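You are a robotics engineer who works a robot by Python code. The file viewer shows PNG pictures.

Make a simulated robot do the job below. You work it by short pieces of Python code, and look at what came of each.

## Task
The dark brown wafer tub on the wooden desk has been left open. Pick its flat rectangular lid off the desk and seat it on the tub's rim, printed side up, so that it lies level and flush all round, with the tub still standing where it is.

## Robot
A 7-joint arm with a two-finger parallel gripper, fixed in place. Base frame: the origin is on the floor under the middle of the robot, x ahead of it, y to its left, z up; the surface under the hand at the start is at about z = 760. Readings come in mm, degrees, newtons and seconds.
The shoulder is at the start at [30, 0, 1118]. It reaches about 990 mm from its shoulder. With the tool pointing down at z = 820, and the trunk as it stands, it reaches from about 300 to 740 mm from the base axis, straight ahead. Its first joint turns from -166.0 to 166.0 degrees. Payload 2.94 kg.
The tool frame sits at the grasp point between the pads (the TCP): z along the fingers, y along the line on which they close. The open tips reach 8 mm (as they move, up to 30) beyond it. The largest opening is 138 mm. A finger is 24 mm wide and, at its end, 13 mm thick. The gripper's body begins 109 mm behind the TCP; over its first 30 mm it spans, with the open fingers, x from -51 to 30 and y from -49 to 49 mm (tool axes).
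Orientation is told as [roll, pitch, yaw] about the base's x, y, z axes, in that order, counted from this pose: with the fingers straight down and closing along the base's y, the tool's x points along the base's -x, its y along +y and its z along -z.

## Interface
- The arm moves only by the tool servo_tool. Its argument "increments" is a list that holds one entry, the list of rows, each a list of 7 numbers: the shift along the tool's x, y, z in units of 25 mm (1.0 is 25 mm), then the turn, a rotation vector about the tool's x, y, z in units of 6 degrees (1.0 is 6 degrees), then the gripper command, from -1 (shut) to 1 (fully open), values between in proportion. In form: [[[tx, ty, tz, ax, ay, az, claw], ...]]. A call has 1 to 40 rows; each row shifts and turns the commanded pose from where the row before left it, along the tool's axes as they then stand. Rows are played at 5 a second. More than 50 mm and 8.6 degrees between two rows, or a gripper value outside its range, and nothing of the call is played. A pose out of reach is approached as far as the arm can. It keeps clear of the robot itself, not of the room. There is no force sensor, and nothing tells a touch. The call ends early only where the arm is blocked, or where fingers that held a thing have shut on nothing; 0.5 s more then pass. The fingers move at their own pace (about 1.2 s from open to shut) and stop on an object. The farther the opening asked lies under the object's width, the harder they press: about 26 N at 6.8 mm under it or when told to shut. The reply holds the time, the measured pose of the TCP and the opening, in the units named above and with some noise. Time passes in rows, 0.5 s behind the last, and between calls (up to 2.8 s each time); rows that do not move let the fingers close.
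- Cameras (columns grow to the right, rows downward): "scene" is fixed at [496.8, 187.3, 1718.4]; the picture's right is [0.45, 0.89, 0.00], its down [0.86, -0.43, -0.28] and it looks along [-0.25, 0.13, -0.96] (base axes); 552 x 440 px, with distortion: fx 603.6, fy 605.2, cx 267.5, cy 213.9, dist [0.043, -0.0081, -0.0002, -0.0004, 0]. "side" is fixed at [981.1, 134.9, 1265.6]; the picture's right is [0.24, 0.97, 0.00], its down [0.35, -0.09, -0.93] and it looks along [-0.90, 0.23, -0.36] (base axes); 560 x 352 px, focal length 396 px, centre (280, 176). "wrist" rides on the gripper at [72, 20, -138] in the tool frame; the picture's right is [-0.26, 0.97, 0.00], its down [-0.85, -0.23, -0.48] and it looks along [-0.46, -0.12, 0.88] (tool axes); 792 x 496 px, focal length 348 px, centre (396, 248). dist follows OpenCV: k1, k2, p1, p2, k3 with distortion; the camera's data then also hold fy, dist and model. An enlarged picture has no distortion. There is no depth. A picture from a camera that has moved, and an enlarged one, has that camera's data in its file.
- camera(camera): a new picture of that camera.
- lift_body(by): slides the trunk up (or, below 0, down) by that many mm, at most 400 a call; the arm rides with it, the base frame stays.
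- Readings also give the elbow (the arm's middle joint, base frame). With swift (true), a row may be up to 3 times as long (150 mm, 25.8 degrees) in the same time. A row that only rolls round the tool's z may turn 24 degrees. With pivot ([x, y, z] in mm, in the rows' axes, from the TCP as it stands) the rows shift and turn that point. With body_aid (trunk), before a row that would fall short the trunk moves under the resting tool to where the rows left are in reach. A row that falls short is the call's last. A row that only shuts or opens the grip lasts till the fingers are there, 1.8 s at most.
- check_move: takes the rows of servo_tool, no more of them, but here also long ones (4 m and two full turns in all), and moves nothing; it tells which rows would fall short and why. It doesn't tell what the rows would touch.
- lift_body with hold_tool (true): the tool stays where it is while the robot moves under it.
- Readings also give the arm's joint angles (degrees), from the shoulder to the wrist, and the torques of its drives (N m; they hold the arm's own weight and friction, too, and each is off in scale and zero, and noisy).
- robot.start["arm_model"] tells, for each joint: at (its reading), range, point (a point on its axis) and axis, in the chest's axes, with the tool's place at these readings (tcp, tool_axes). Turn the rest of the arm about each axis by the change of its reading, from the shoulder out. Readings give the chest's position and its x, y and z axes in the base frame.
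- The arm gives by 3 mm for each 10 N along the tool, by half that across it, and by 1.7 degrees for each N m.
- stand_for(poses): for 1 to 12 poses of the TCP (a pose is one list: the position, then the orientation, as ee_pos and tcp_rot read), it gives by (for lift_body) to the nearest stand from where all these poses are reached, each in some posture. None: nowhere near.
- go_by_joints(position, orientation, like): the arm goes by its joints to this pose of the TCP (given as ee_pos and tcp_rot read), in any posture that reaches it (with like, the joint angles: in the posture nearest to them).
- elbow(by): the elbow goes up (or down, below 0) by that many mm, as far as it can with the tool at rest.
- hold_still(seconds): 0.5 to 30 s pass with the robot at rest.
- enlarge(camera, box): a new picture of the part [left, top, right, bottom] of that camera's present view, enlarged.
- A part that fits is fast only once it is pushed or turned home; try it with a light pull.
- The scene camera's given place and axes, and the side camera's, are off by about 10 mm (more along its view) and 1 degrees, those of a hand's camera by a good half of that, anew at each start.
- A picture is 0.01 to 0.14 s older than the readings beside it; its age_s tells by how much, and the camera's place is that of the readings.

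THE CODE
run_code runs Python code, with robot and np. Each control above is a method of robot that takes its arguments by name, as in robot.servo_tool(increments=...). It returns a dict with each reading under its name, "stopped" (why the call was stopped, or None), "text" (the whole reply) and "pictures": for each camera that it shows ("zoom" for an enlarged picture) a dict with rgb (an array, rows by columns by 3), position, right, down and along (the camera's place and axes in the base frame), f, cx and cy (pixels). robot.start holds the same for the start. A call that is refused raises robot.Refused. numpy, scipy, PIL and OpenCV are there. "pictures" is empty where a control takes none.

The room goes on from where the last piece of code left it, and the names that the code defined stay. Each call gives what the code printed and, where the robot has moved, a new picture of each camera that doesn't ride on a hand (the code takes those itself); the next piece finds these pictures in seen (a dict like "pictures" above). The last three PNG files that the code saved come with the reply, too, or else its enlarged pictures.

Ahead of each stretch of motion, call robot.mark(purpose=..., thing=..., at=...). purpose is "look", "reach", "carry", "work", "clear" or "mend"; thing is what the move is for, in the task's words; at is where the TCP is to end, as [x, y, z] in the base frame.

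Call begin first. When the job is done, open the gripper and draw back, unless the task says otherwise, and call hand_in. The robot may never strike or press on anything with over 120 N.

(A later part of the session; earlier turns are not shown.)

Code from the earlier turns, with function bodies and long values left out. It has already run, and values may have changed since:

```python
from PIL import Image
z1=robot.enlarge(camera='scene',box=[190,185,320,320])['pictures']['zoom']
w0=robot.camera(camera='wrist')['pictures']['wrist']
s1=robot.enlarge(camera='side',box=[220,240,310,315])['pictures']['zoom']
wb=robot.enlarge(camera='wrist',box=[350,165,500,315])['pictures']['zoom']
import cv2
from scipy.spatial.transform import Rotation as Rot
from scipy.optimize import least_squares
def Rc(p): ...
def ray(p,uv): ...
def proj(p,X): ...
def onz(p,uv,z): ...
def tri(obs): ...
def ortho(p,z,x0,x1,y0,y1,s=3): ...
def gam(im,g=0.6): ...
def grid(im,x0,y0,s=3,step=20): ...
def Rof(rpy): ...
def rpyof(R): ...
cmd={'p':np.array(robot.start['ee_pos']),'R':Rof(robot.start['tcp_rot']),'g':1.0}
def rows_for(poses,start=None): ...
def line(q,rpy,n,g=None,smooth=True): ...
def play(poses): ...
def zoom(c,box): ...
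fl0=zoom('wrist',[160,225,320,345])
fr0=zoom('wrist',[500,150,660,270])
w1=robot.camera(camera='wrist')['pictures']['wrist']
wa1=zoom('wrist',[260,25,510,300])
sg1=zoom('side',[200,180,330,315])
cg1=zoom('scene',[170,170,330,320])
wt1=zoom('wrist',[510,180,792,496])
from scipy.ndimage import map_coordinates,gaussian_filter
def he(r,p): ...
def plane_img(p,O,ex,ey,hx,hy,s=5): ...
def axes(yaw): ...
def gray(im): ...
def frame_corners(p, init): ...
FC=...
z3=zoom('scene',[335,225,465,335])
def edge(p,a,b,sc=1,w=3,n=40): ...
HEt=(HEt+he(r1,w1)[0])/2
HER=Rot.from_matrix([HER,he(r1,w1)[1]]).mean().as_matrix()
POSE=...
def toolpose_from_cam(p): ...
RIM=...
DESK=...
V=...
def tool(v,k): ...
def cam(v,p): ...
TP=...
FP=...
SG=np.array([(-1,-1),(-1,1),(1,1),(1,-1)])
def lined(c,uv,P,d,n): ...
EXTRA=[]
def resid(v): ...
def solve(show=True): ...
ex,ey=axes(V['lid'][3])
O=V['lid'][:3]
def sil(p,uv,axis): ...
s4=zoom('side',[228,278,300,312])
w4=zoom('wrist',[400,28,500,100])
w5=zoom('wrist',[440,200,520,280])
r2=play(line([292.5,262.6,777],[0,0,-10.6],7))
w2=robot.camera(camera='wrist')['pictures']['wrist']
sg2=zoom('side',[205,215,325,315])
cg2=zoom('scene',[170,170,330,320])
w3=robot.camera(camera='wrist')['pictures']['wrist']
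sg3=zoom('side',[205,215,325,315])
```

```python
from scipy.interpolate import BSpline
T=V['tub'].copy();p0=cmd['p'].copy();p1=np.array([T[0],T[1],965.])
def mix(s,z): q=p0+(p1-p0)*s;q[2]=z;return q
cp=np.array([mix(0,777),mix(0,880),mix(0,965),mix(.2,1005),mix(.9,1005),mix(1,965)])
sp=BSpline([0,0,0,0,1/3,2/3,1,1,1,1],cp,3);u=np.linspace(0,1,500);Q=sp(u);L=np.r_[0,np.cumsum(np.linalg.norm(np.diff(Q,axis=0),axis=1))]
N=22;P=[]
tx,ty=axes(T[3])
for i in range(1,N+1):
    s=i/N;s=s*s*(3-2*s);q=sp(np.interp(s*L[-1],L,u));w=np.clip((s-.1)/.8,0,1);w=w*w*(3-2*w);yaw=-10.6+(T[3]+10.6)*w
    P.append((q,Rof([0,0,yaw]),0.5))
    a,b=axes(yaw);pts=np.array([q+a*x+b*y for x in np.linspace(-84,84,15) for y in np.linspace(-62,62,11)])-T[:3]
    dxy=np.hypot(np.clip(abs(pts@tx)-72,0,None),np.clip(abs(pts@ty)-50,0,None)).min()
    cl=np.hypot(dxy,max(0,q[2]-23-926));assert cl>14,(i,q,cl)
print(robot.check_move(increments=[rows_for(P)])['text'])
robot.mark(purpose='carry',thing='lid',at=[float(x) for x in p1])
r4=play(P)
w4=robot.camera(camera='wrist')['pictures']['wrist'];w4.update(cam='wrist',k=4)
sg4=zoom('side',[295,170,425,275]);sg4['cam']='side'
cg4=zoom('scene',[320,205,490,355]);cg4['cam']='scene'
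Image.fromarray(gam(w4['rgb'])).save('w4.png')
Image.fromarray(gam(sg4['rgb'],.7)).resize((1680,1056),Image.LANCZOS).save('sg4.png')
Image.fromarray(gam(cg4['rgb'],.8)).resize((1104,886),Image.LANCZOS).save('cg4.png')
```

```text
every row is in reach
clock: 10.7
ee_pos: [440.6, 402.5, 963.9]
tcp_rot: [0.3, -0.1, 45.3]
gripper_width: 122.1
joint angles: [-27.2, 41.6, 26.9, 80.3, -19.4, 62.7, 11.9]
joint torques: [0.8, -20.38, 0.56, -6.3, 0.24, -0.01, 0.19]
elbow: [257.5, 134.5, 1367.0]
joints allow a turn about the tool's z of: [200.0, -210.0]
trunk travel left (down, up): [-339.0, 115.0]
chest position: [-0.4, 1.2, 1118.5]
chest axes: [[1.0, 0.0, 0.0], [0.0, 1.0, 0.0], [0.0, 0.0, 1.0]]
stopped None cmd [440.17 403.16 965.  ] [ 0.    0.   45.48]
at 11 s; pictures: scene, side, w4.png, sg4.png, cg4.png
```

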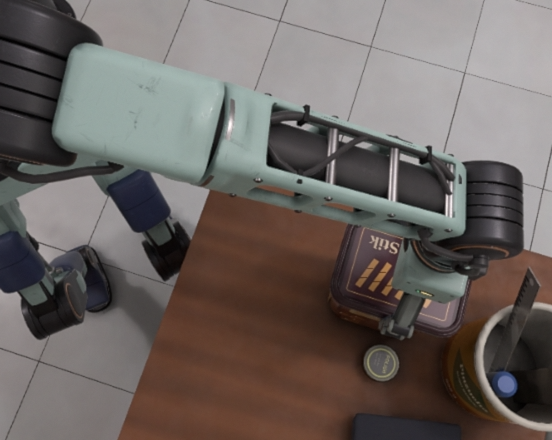

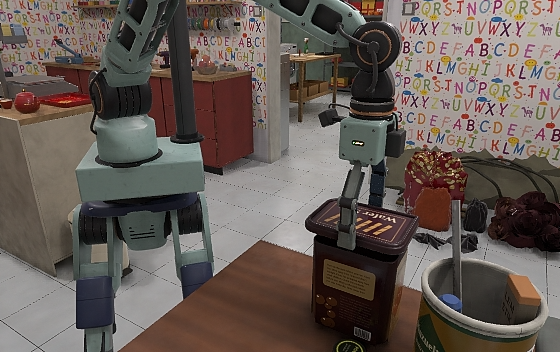

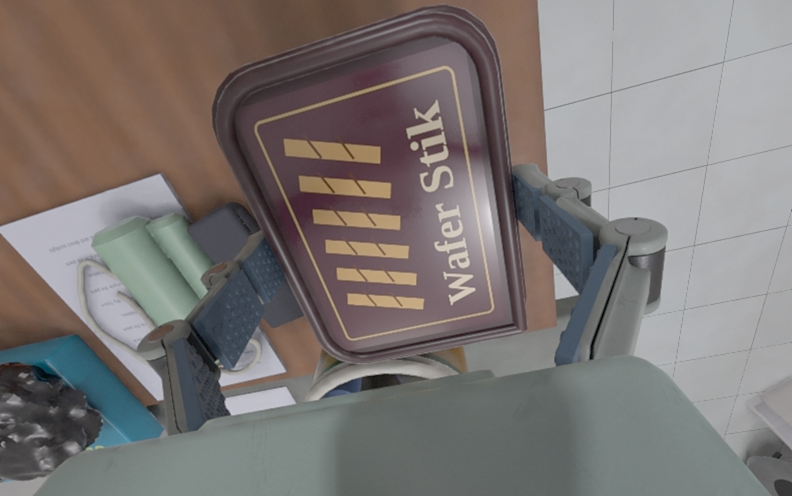

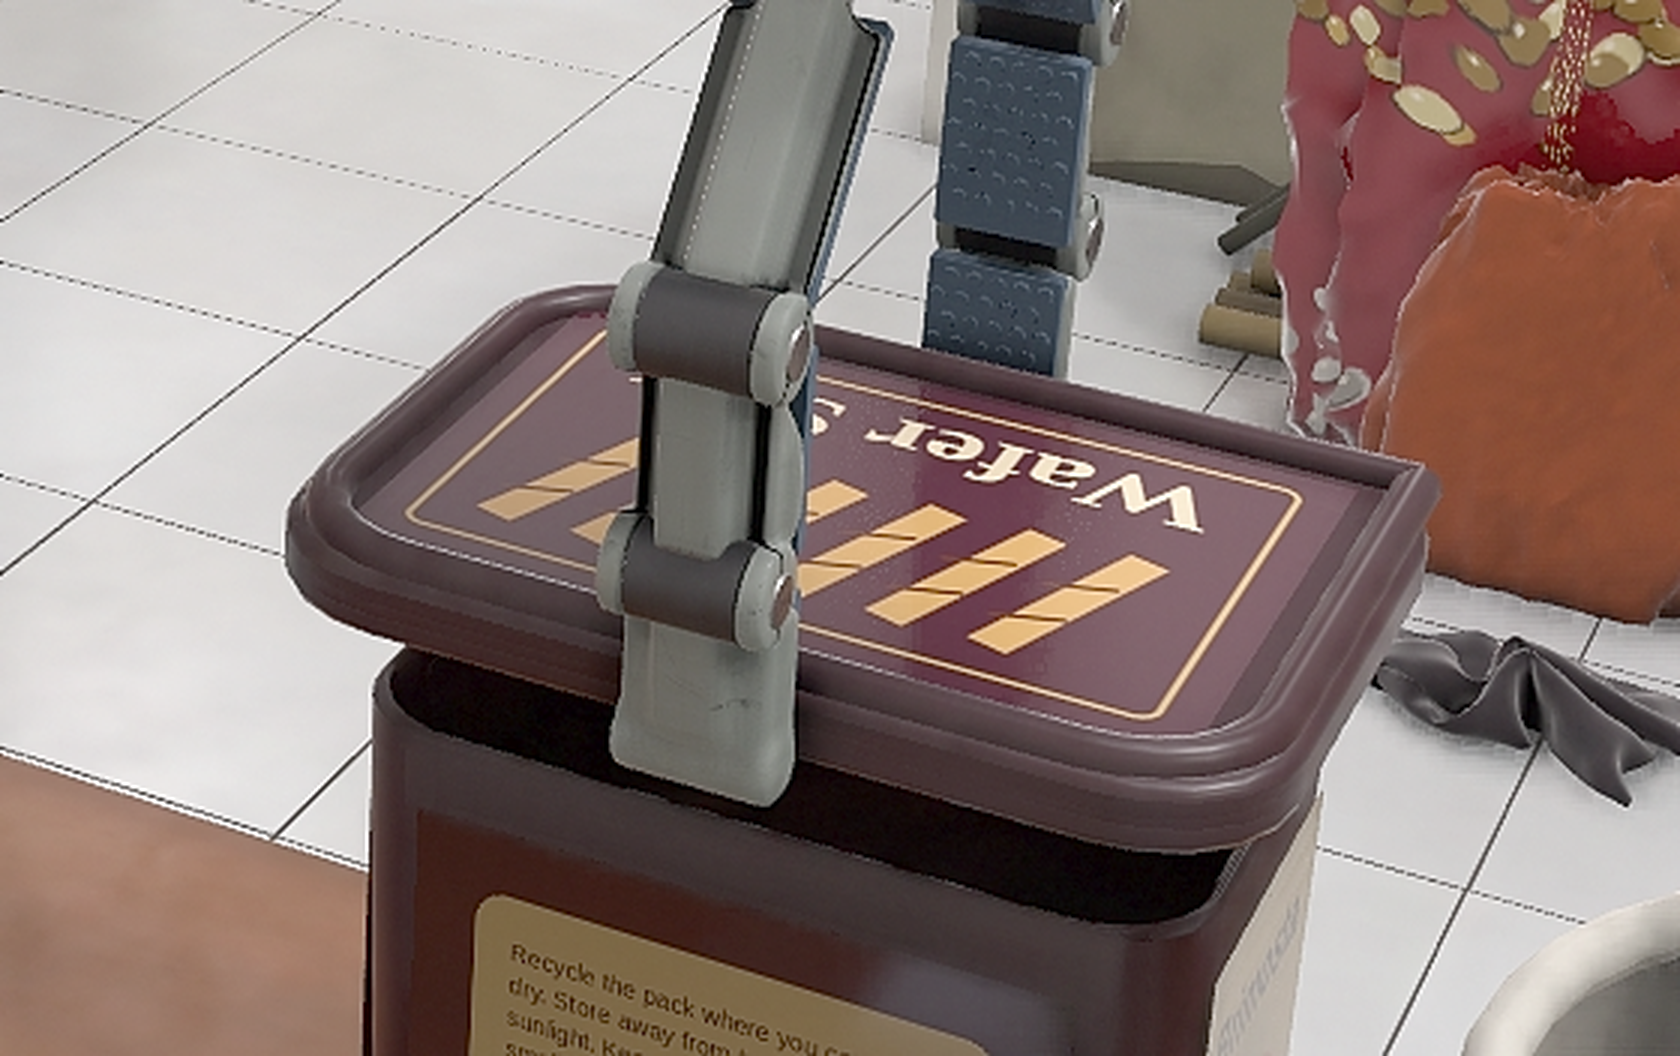

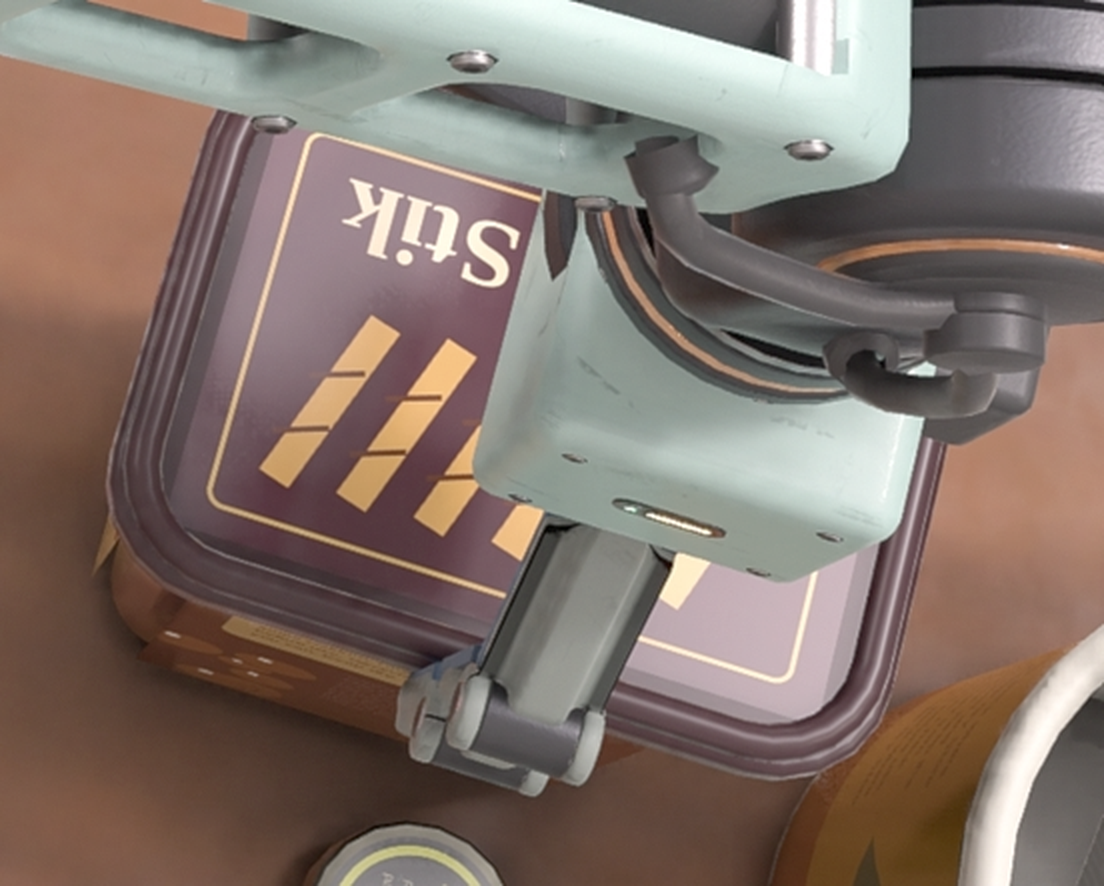

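```python
def ridge(p,a,b,sc=1,w=3):
    g=gaussian_filter(gray(p['rgb']),0.7);a=np.array(a)/sc-.5;b=np.array(b)/sc-.5
    for it in range(2):
        d=(b-a)/np.linalg.norm(b-a);n=np.array([-d[1],d[0]]);pts=[]
        for s in np.linspace(0,1,40):
            q=a+(b-a)*s;t=np.arange(-w,w+.01,.1);v=map_coordinates(g,[q[1]+t*n[1],q[0]+t*n[0]],order=1)
            u=np.clip(v-(v.max()+v.min())/2,0,None);pts.append(q+n*(u@t)/u.sum())
        vx,vy,x0,y0=cv2.fitLine(np.float32(pts),cv2.DIST_HUBER,0,.01,.01).ravel();o=np.array([x0,y0]);v=np.array([vx,vy]);a,b=[o+v*((q-o)@v) for q in(a,b)]
    return [a+.5,b+.5]
FC['w2']=frame_corners(w2,[(254,125),(455,65),(496,312),(348,343)])
F4=frame_corners(w4,[(253,124),(453,64),(494,311),(346,342)]);print(FC['w2'],F4)
LL=[(sg4,'-x',ridge(sg4,(425,495),(595,340),3)),(sg4,'-y',ridge(sg4,(435,528),(590,570),3,2)),(sg4,'-y',ridge(sg4,(815,630),(1120,712),3,2)),(sg4,'+x',ridge(sg4,(1172,695),(1288,520),3)),(sg4,'+y',ridge(sg4,(830,367),(1270,483),3,2)),
(cg4,'-x',ridge(cg4,(306,155),(213,475),2)),(cg4,'+y',ridge(cg4,(335,139),(530,193),2)),(cg4,'-y',ridge(cg4,(230,510),(495,592),2)),(cg4,'-y',ridge(cg4,(645,640),(765,678),2)),(cg4,'+x',ridge(cg4,(794,660),(811,585),2))]
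POSE[2]=((np.array(r2['ee_pos'])+toolpose_from_cam(w2)[0])/2,Rof([-.1,0,-10.5]));V['pose2']=np.zeros(6)
POSE[4]=((np.array(r4['ee_pos'])+toolpose_from_cam(w4)[0])/2,Rof((np.array(r4['tcp_rot'])+rpyof(toolpose_from_cam(w4)[1]))/2));V['pose4']=np.zeros(6)
print(toolpose_from_cam(w4)[0],rpyof(toolpose_from_cam(w4)[1]))
TP+=[(sg2,2,'pinU',(-1,-1),(241/2,248/2)),(sg2,2,'pinL',(-1,-1),(252/2,371/2)),(sg2,2,'pinU',(-1,1),(840/2,232/2)),(sg2,2,'pinL',(-1,1),(833/2,354/2))]
DESK+=[(w4,1,edge(w4,(538,5),(547,160)))]
V['lid4']=np.array([440,403,962,0,0,45.5])
def lidres(e,v,C_,LLs,wp,F):
    R=Rot.from_euler('xyz',e[3:],degrees=True).as_matrix();ex,ey=R[:,0],R[:,1];o=[]
    for p,s,E in LLs:
        n=(ex if s[1]=='x' else ey)*(1 if s[0]=='+' else -1);d=ey if s[1]=='x' else ex
        P=e[:3]+n*v['ab'][0 if s[1]=='x' else 1];o+=[lined(C_(p),q,P,d,n)/.15 for q in E]
    if wp is not None:
        X=e[:3]+SG[:,:1]*v['ab'][0]*ex+SG[:,1:]*v['ab'][1]*ey;o+=list((proj(C_(wp),X)-F-.5).ravel()/.4)
    return np.array(o)
def ex4(v,C_,out): out['lid4']=lidres(v['lid4'],v,C_,LL,w4,F4)
EXTRA[:]=[ex4]
RIM[1]=(z3,'+x',1,edge(z3,(1520,590),(1390,1120),3,1.5))
solve()
print('lid-tub',V['lid4'][:3]-V['tub'][:3],V['lid4'][3:]-[0,0,V['tub'][3]])
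s5=zoom('side',[302,212,372,256]);s5['cam']='side'
s6=zoom('side',[355,222,425,266]);s6['cam']='side'
Image.fromarray(np.vstack([gam(s5['rgb'],.5),gam(s6['rgb'],.5)])).resize((1120,1408),Image.LANCZOS).save('s56.png')
```

```text
[[253.76 124.45]
 [453.06  65.48]
 [494.47 311.92]
 [349.2  340.69]] [[252.28 124.19]
 [450.95  64.77]
 [493.39 310.61]
 [348.49 340.2 ]]
[439.4  401.87 963.67] [ 0.26  0.06 45.38]
edge shift [0.3, -0.0] mad 0.08
edge shift [-0.8, 0.6] mad 0.62
scene [-3.34 -5.62 18.56 -0.17  0.09  0.47] +- [1.38 1.53 1.64 0.1  0.09 0.09]
side [-2.95 -4.09  5.64 -0.26 -0.44 -0.17] +- [1.42 1.29 1.47 0.07 0.1  0.07]
wrist [ 4.84  5.28 -8.76 -0.   -0.35 -0.18] +- [0.34 0.5  0.86 0.1  0.09 0.08]
pose0 [ 0.06 -0.04 -0.05  0.04 -0.02 -0.03] +- [0.44 0.42 0.45 0.08 0.08 0.07]
pose1 [-0.35  0.27 -0.2  -0.15  0.09  0.02] +- [0.34 0.34 0.33 0.09 0.1  0.07]
lid [292.05 262.82 774.37 -10.62] +- [0.41 0.38 0.99 0.09]
ab [61.89 41.95] +- [0.11 0.08]
tub [439.79 403.26 924.34  45.48] +- [0.41 0.38 0.99 0.16]
AB [69.63 47.63  1.49] +- [0.17 0.17 0.18]
desk [119.34 289.54 755.86 -44.99] +- [0.67 0.66 1.19 0.11]
pinU [ 12.89  84.36 -67.63] +- [0.4  0.26 1.01]
pinL [ 12.84  83.48 -26.99] +- [0.27 0.25 0.99]
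tip [12.06 69.02  8.15] +- [0.2  0.28 0.7 ]
q0 [412.95 329.07 762.15] +- [0.55 0.48 1.09]
q1 [366.4  375.06 912.33] +- [0.44 0.39 0.99]
q2 [366.02 374.63 761.84] +- [0.54 0.51 1.67]
pose2 [ 0.27 -0.35  0.14 -0.02 -0.01  0.05] +- [0.36 0.37 0.39 0.09 0.09 0.07]
pose4 [ 0.06  0.12  0.1   0.02  0.01 -0.03] +- [0.38 0.36 0.37 0.09 0.09 0.08]
lid4 [439.49 401.64 960.65   0.23   0.07  45.21] +- [0.39 0.37 0.96 0.13 0.1  0.1 ]
prior [-0.5 -0.8  1.3 -0.2  0.1  0.7 -0.4 -0.6  0.4 -0.4 -0.6 -0.2  1.2  1.3 -1.5 -0.  -0.9 -0.5]
pose [ 0.1 -0.1 -0.1  0.4 -0.2 -0.3 -0.7  0.5 -0.4 -1.5  0.9  0.2  0.5 -0.7  0.3 -0.2 -0.1  0.5  0.1  0.2  0.2  0.2  0.1 -0.3]
dims [ 0.   0.2  0.6 -0. ]
lid [-0.   0.1  0.1  0.1  0.1 -0.3  0.  -0.2 -0.2 -0.2  0.1  0.  -0.1  0.2 -0.3 -0.2  0.  -0.3  0.5 -0.3  0.5  0.5 -0.2  0.5  0.2 -0.3 -0.6 -0.1 -0.
  0.3 -0.4  0.1  0.4  0.4 -0.4  0.2  0.2 -0.4  0.2 -0. ]
rim [-0.3  0.4  0.6 -2.9  0.9 -1.   0.   0.4 -0.7  0.  -0.1  0.4  0.3 -0.3  0.3 -0.2 -0.6  0.7  0.2  0.7  1.2 -0.9 -0.  -0.7 -0.  -0. ]
desk [-0.1  0.1  0.1 -0.1 -0.2 -0.3 -0.1 -0.1 -0.3  0.2 -0.   0.1  0.6  0.1 -0.   0.2  0.3 -0.6 -0.2  0.2 -0.   0.1]
tool [ 0.4 -0.3  0.5  0.7  0.  -0.2 -0.2  0.2 -0.9  0.   0.3 -0.7 -1.8  0.2 -1.2  0.3  1.1  0.  -0.2  0.1  1.  -0.2 -0.1 -0.1  0.1  0.4 -0.3  0.4  0.3
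 -0.4  0.3  0.7  0.1  0.4  0.1  0.2  0.4  0. ]
free [ 0.5 -0.5  1.2 -0.1 -0.8  1.6 -0.4 -0.5 -0.3 -0.1 -0.7  0.5  0.9 -0.7 -0.4 -0.1  0.3  0. ]
lid4 [-0.1 -0.3  0.2  0.2 -0.  -0.2 -0.2 -0.   1.2 -0.7  0.2  0.4  0.1 -0.  -0.1  0.   0.1  0.1  0.3  0.3  0.  -0.   0.1  0.  -0.   0.3 -0.1 -0.2]
lid-tub [-0.31 -1.62 36.3 ] [ 0.23  0.07 -0.27]
at 11 s; pictures: s56.png
```

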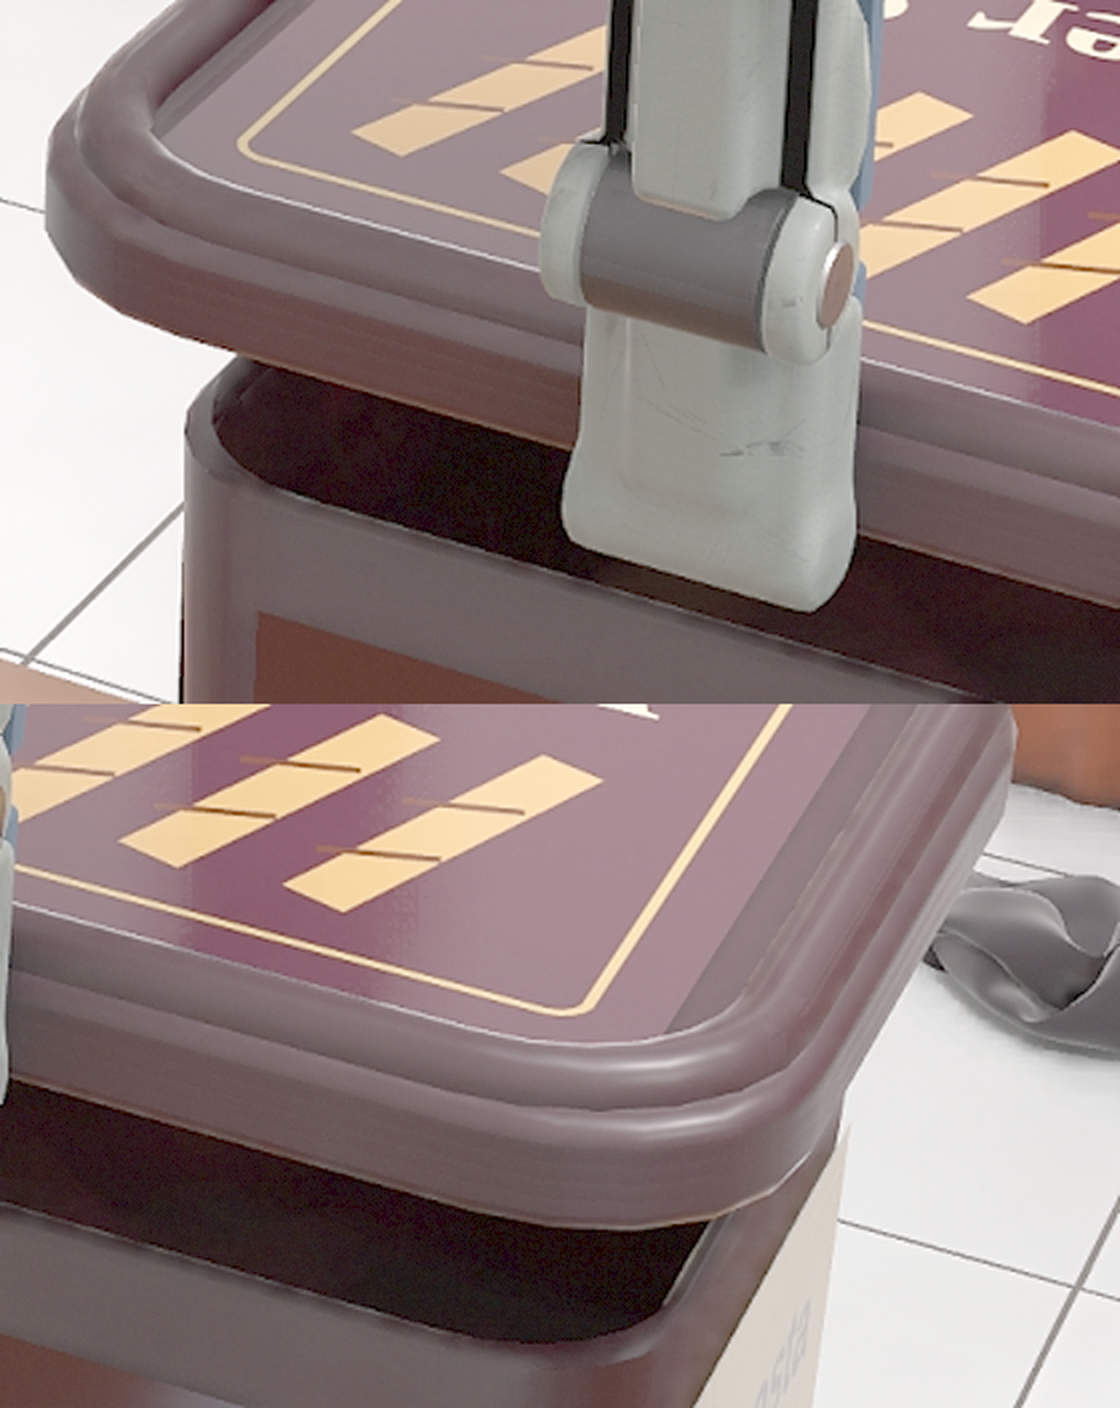

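```python
tgt=cmd['p']+[0.3,1.3,-26]
robot.mark(purpose='carry',thing='lid',at=[float(x) for x in tgt])
Rt=Rof([-.15,0,45.65]);p=cmd['p'].copy()
P=[(np.r_[p[:2]+(tgt-p)[:2]*a,p[2]-dz],Rt,.5) for a,dz in[(.4,2),(.8,6),(1,11),(1,15),(1,18.5),(1,21.5),(1,24),(1,26)]]
r5=play(P)
def measure(k,r,guess,sides=None):
    w=robot.camera(camera='wrist')['pictures']['wrist'];w.update(cam='wrist',k=k)
    s=zoom('side',[295,180,425,285]);s['cam']='side'
    c=zoom('scene',[320,205,490,355]);c['cam']='scene'
    POSE[k]=((np.array(r['ee_pos'])+toolpose_from_cam(w)[0])/2,Rof((np.array(r['tcp_rot'])+rpyof(toolpose_from_cam(w)[1]))/2));V['pose%d'%k]=np.zeros(6)
    print('tool',POSE[k][0],rpyof(POSE[k][1]))
    Image.fromarray(gam(w['rgb'])).save('w.png')
    Image.fromarray(gam(s['rgb'],.7)).resize((1680,1056),Image.LANCZOS).save('s.png')
    Image.fromarray(gam(c['rgb'],.8)).resize((1104,886),Image.LANCZOS).save('c.png')
    return w,s,c
w5,sg5,cg5=measure(5,r5,None)
F5=frame_corners(w5,F4);print(F5-F4)
```

```text
clock: 12.4
ee_pos: [440.1, 405.4, 941.2]
tcp_rot: [0.1, -0.1, 45.8]
gripper_width: 122.1
joint angles: [-27.9, 43.4, 26.1, 81.1, -20.4, 60.1, 12.2]
joint torques: [0.45, -17.24, 0.02, -3.59, 0.08, 0.41, 0.13]
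elbow: [260.6, 139.5, 1358.9]
joints allow a turn about the tool's z of: [210.0, -210.0]
trunk travel left (down, up): [-339.0, 115.0]
chest position: [-0.6, 1.0, 1118.6]
chest axes: [[1.0, 0.0, 0.0003], [0.0, 1.0, 0.0003], [-0.0003, -0.0003, 1.0]]
stopped None cmd [440.47 404.46 939.  ] [-0.15  0.   45.65]
tool [439.42 404.55 940.86] [ 0.13 -0.03 45.84]
[[-0.07  0.03]
 [-0.03  0.01]
 [ 0.    0.01]
 [-0.01  0.03]]
at 12 s; pictures: scene, side, w.png, s.png, c.png
```

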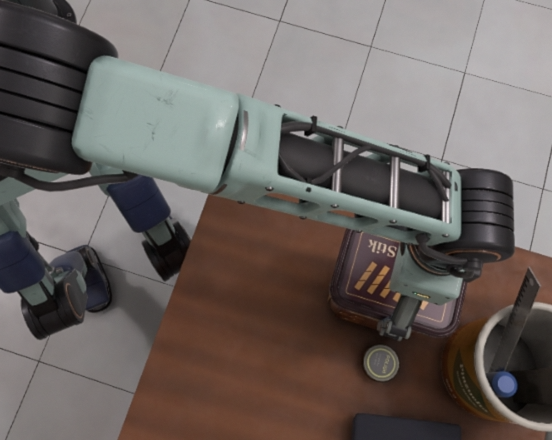

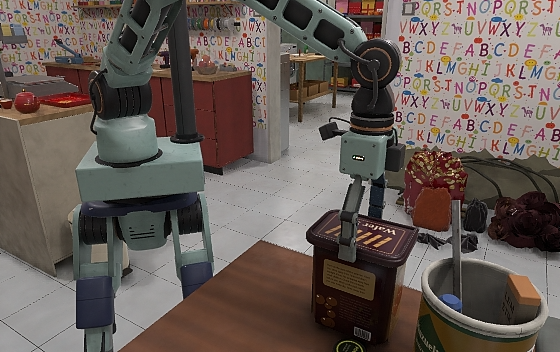

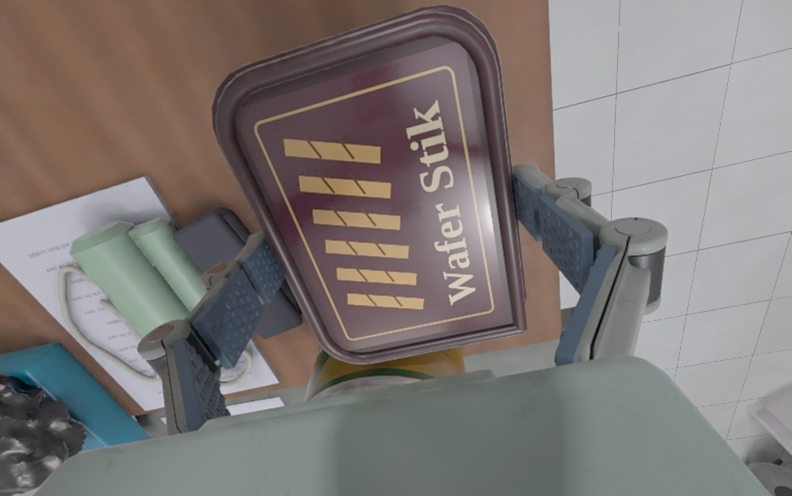

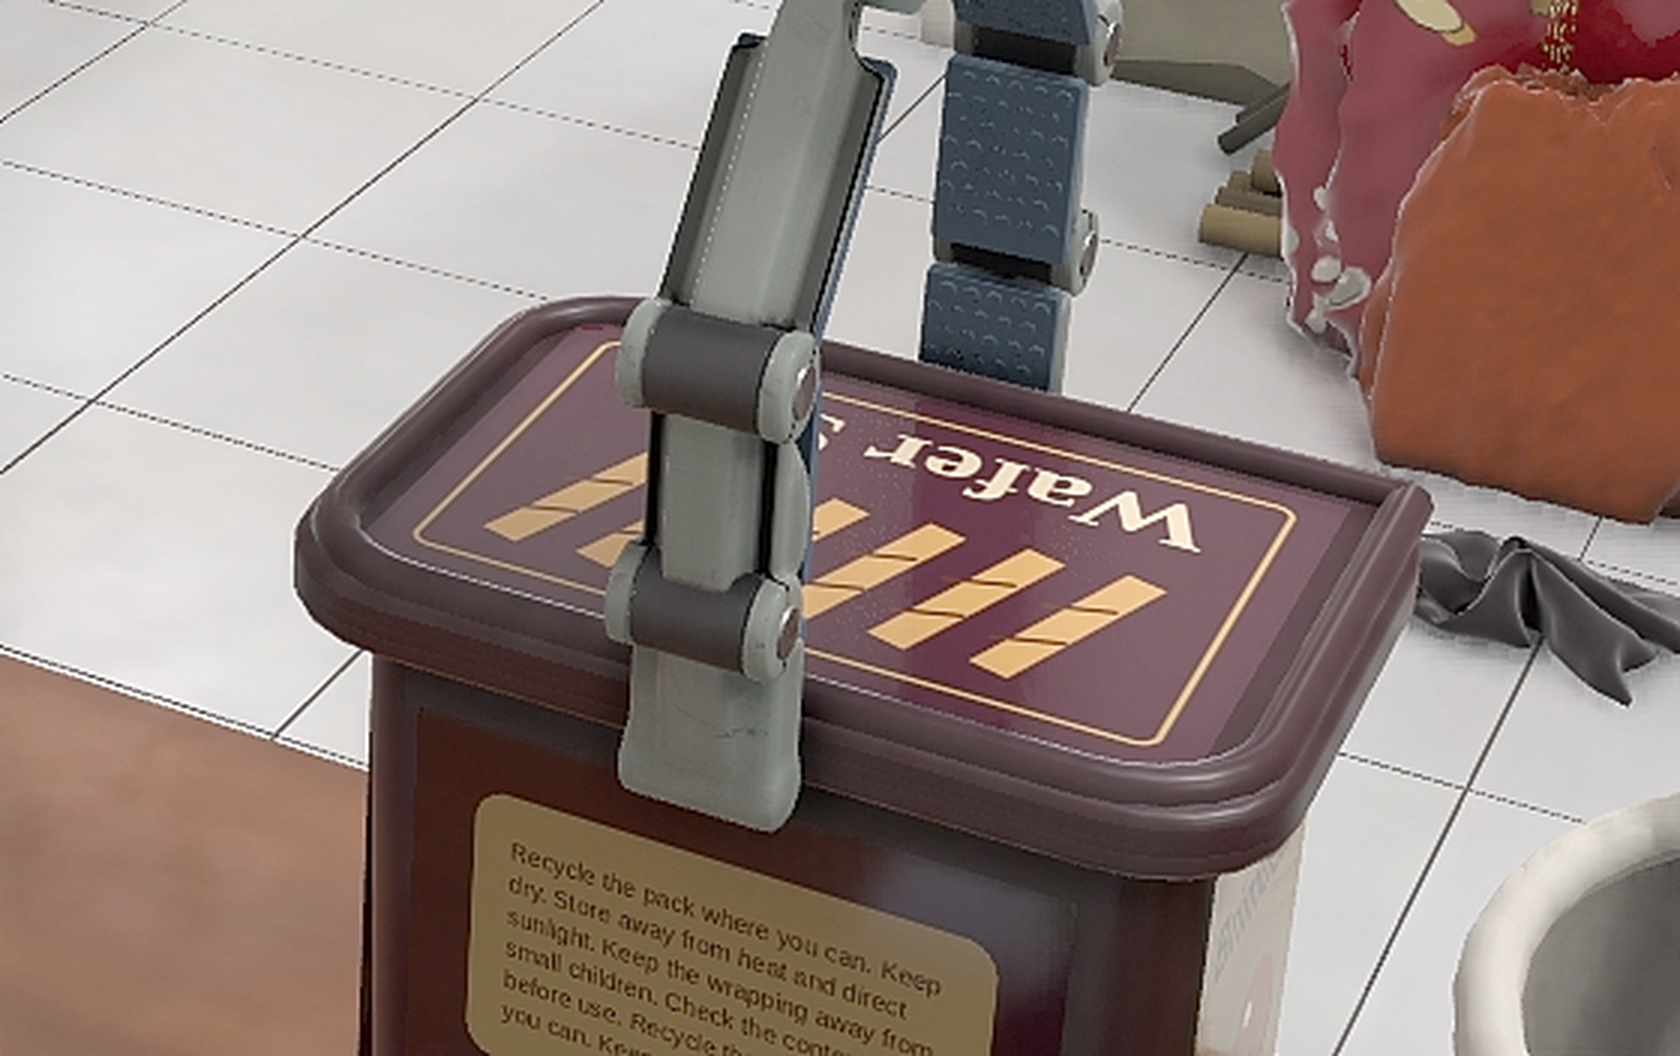

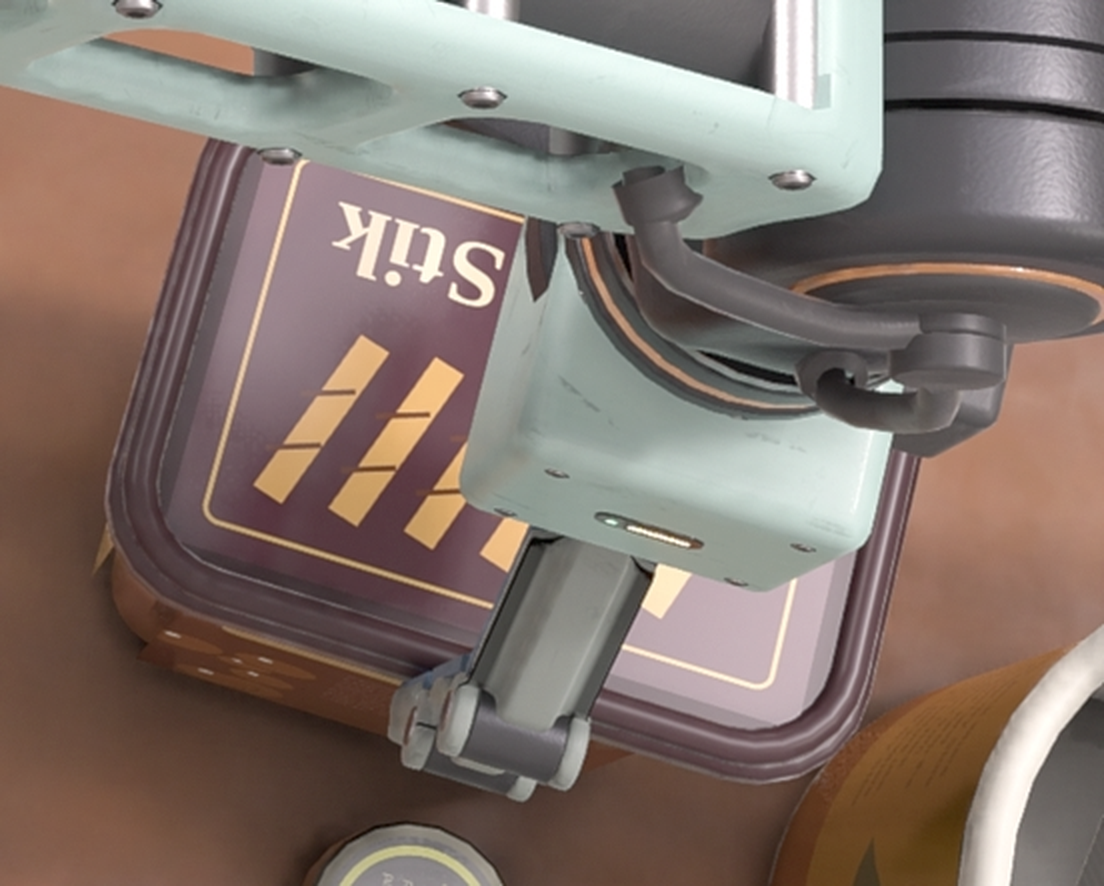

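```python
def lid_lines(p,e,segs):
    c=cam(V,p);R=Rot.from_euler('xyz',e[3:],degrees=True).as_matrix();a,b=V['ab'];out=[]
    for s,t0,t1 in segs:
        sg=1 if s[0]=='+' else -1
        X=np.array([[sg*a,t,0] if s[1]=='x' else [t,sg*b,0] for t in(t0,t1)])
        uv=proj(c,e[:3]+X@R.T);out.append((p,s,ridge(p,uv[0],uv[1],1,2.5 if(p['cam']=='side' and s[1]=='y') else 4)))
    return out
SS=[('-x',-36,30),('-y',-56,-30),('-y',15,55),('+x',-35,35),('+y',-15,55)]
CS=[('-x',-35,33),('-y',-55,-6),('-y',35,55),('+x',-36,-24)]
def fitlid(e,views,w=None,F=None):
    for it in range(3):
        Ls=sum([lid_lines(p,e,sg) for p,sg in views],[])
        s=least_squares(lambda x:lidres(x,V,lambda p:cam(V,p),Ls,w,F),e,loss='soft_l1');e=s.x
    d=e[:3]-V['tub'][:3];tx,ty=axes(V['tub'][3])
    print('lid',e,'offset along/across/up',np.array([d@tx,d@ty,d[2]]),'yaw diff',round(e[5]-V['tub'][3],2),'res',abs(s.fun).max().round(1));return e
e4=fitlid(V['lid4'],[(sg4,SS),(cg4,CS)])
e5=fitlid(np.array([439,404.2,937.7,0,0,45.6]),[(sg5,SS),(cg5,CS)])
# lower edge of the lid's wall
for p,e,a,b in[(sg5,e5,(830,788),(1100,862)),(sg4,e4,(830,763),(1100,838))]:
    E=edge(p,a,b,3);ex,ey=axes(e[5])
    for q in E:
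        o,d=ray(cam(V,p),q);t=(-61.2-(o-e[:3])@ey)/(d@ey);print('wall bottom z',(o+d*t)[2].round(1),'below print',(e[2]-(o+d*t)[2]).round(1))
```

```text
lid [439.49 401.63 960.62   0.18   0.03  45.21] offset along/across/up [-1.38 -0.93 36.28] yaw diff -0.28 res 0.3
lid [439.66 403.51 938.12  -0.06  -0.04  45.67] offset along/across/up [ 0.09  0.27 13.78] yaw diff 0.19 res 0.3
edge shift [1.2, 3.2] mad 0.04
wall bottom z 927.0 below print 11.2
wall bottom z 927.1 below print 11.1
edge shift [1.6, 2.5] mad 0.06
wall bottom z 949.2 below print 11.5
wall bottom z 949.2 below print 11.4
at 12 s; pictures: none, as the robot has not moved
```

```python
tgt=cmd['p']+[0,0,-7.5]
robot.mark(purpose='work',thing='lid',at=[float(x) for x in tgt])
r6=play(line(tgt,[-.15,0,45.6],4))
w6,sg6,cg6=measure(6,r6,None)
F6=frame_corners(w6,F5);print(F6-F5)
e6=fitlid(e5+[0,0,POSE[6][0][2]-POSE[5][0][2],0,0,0],[(sg6,SS),(cg6,CS)])
```

```text
clock: 13.4
ee_pos: [440.1, 405.4, 941.0]
tcp_rot: [0.0, -0.5, 45.8]
gripper_width: 122.1
joint angles: [-27.9, 43.5, 26.1, 81.1, -20.4, 59.8, 12.2]
joint torques: [1.12, -10.11, -1.34, -1.45, -0.22, -0.92, 0.13]
elbow: [261.8, 142.7, 1360.2]
joints allow a turn about the tool's z of: [210.0, -210.0]
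trunk travel left (down, up): [-339.0, 115.0]
chest position: [-1.6, 0.6, 1118.6]
chest axes: [[1.0, 0.0, 0.0016], [0.0, 1.0, 0.0015], [-0.0016, -0.0015, 1.0]]
stopped None cmd [440.47 404.46 931.5 ] [-0.15  0.   45.6 ]
tool [439.56 404.61 940.83] [ 0.05 -0.39 45.83]
[[-0.43  0.39]
 [ 0.21  0.23]
 [-0.1  -0.14]
 [ 0.08 -0.18]]
lid [439.75 403.46 938.03  -0.04  -0.02  45.65] offset along/across/up [ 0.11  0.17 13.69] yaw diff 0.17 res 0.3
at 13 s; pictures: scene, side, w.png, s.png, c.png
```

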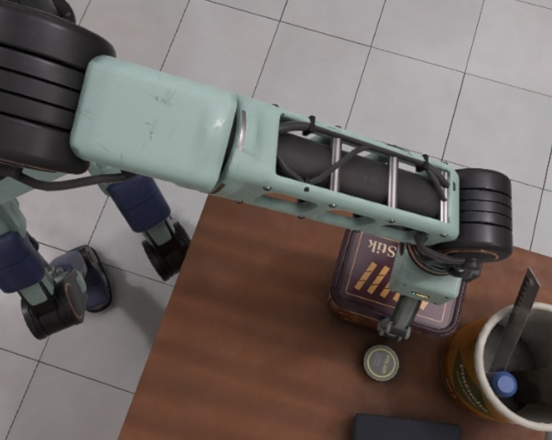

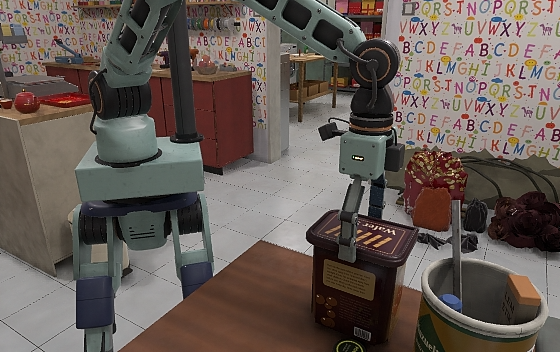

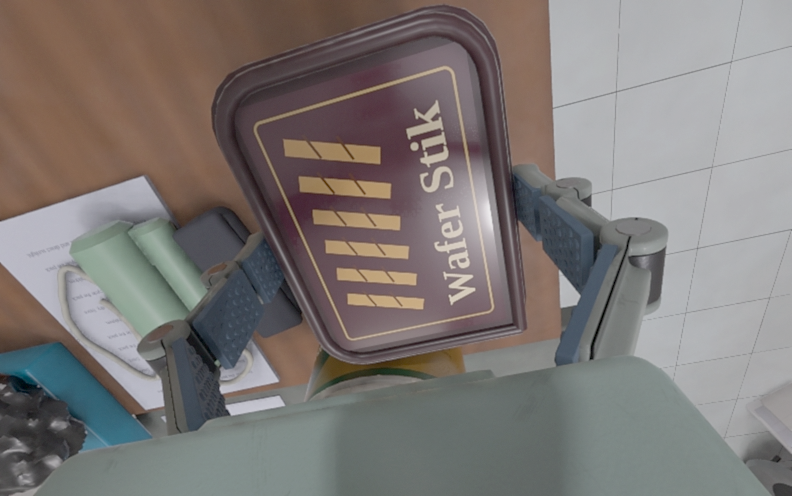

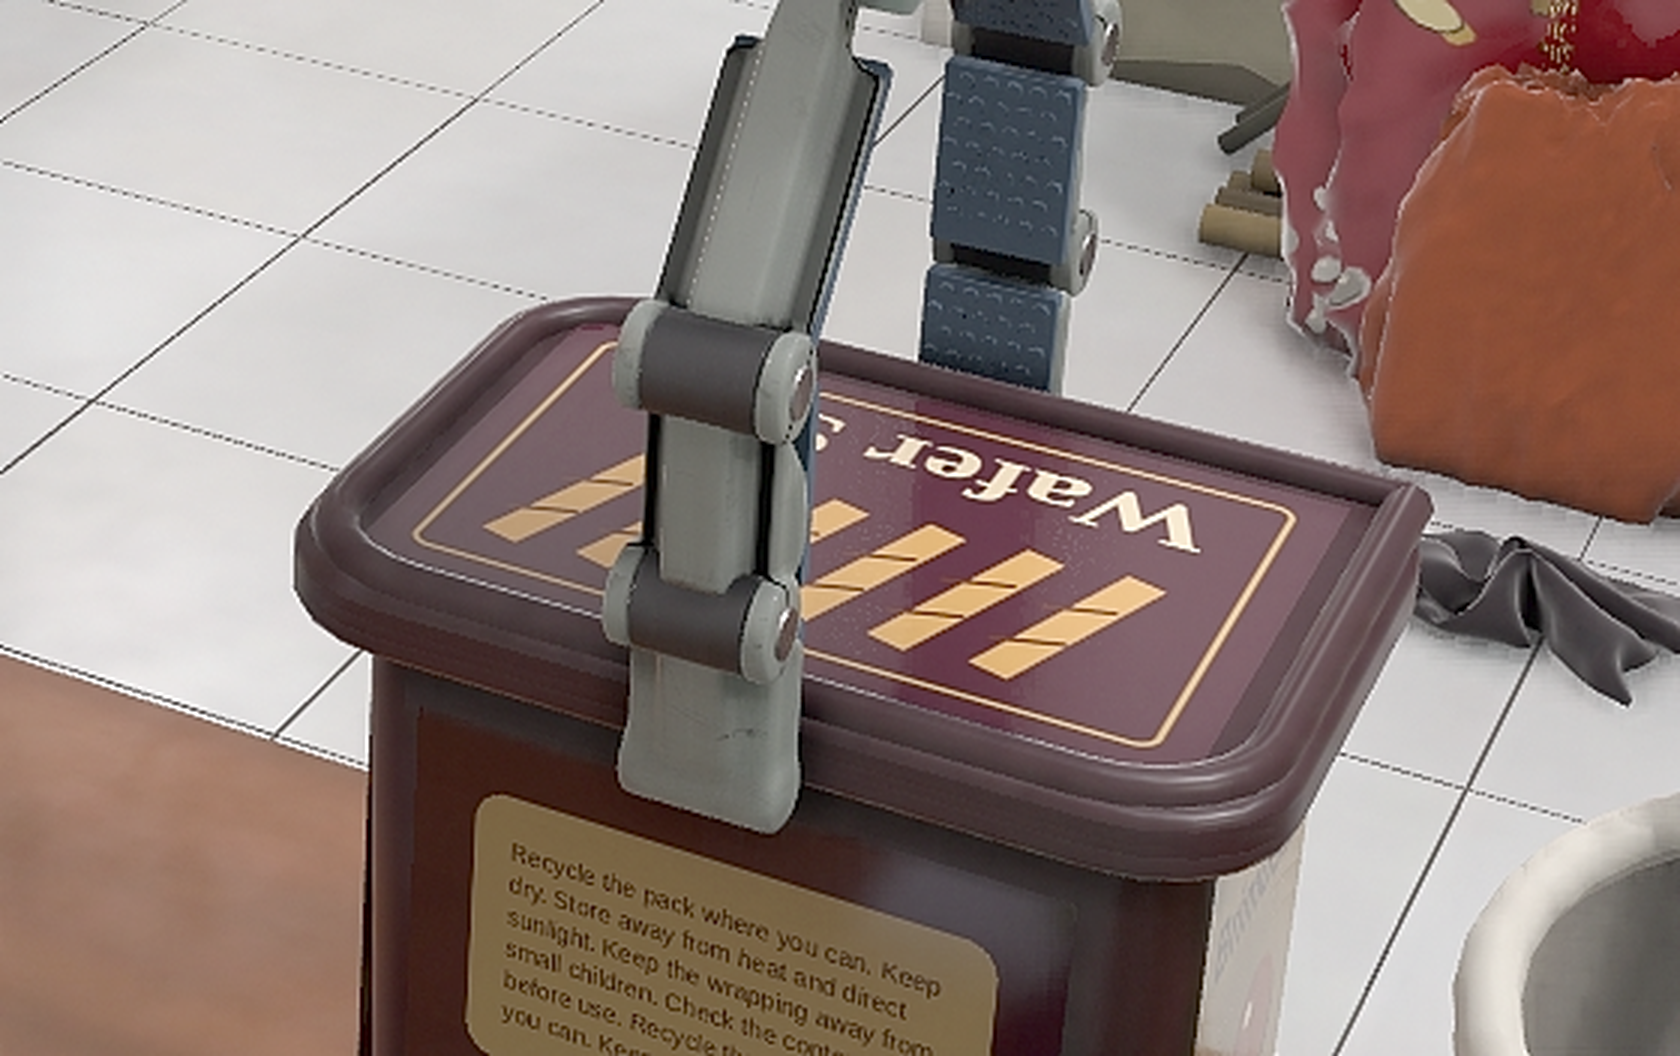

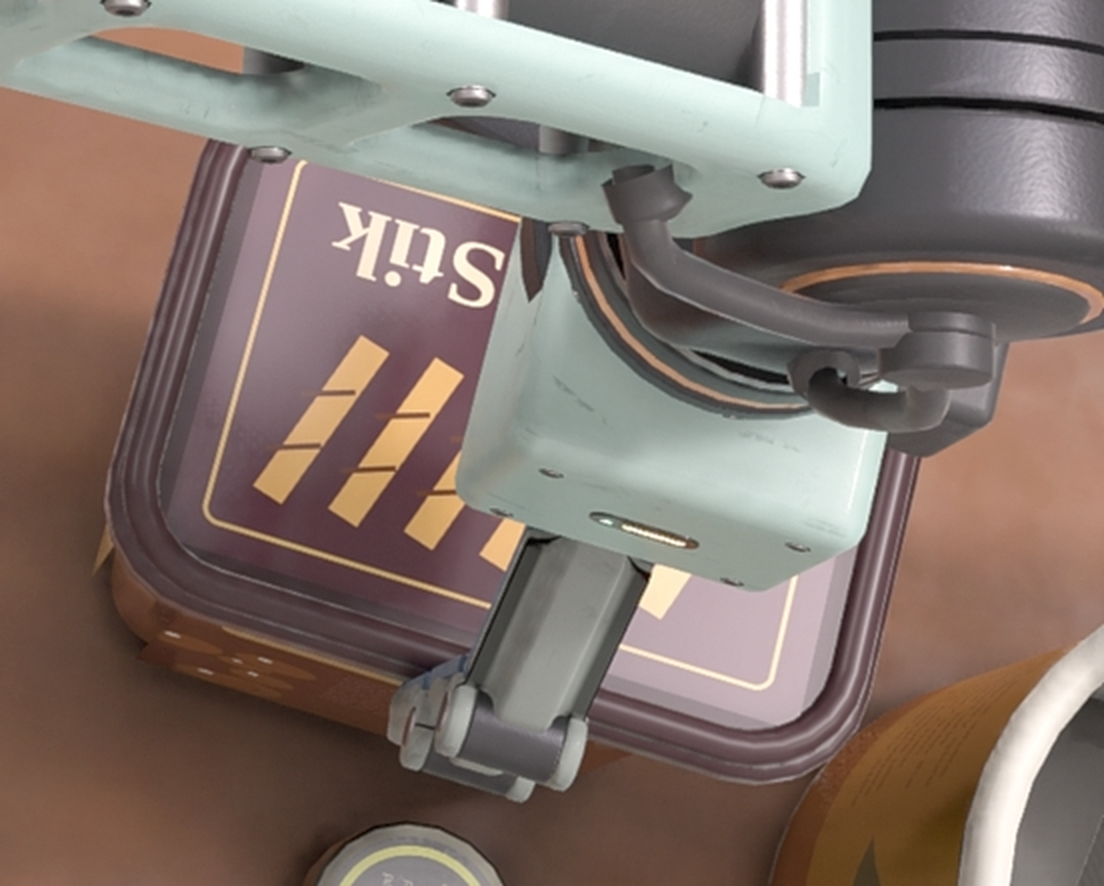

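```python
print('paper',tri([(cam(V,w0),(340.5,302.5)),(cam(V,w4),(162,173.5)),(cam(V,w5),(147,176.5))]))
# desk height by wood grain correlation
def hp(im):
    g=np.log(gray(im)+5);return gaussian_filter(g,1.5)-gaussian_filter(g,10)
for (pa,pb,box) in [(w1,cg1,(400,450,170,260)),(w1,w4,(390,470,170,290)),(w2,w4,(400,480,170,270))]:
    o=[]
    for z in range(748,768,2):
        a=hp(ortho(cam(V,pa),z,*box,2));b=hp(ortho(cam(V,pb),z,*box,2));o.append(np.corrcoef(a.ravel(),b.ravel())[0,1])
    print(np.arange(748,768,2),np.array(o))
tb6=zoom('side',[300,262,420,350]);tb6['cam']='side'
Image.fromarray(gam(tb6['rgb'],.5)).resize((1680,1056),Image.LANCZOS).save('tb6.png')
```

```text
paper (array([589.67, 207.59, 754.6 ]), [np.float64(2.0), np.float64(0.4), np.float64(1.7)])
[748 750 752 754 756 758 760 762 764 766] [-0.08 -0.06 -0.08 -0.11 -0.13 -0.14 -0.17 -0.2  -0.24 -0.28]
[748 750 752 754 756 758 760 762 764 766] [0.02 0.05 0.06 0.06 0.06 0.05 0.05 0.06 0.06 0.07]
[748 750 752 754 756 758 760 762 764 766] [0.03 0.04 0.03 0.02 0.01 0.   0.01 0.02 0.03 0.02]
at 13 s; pictures: tb6.png
```

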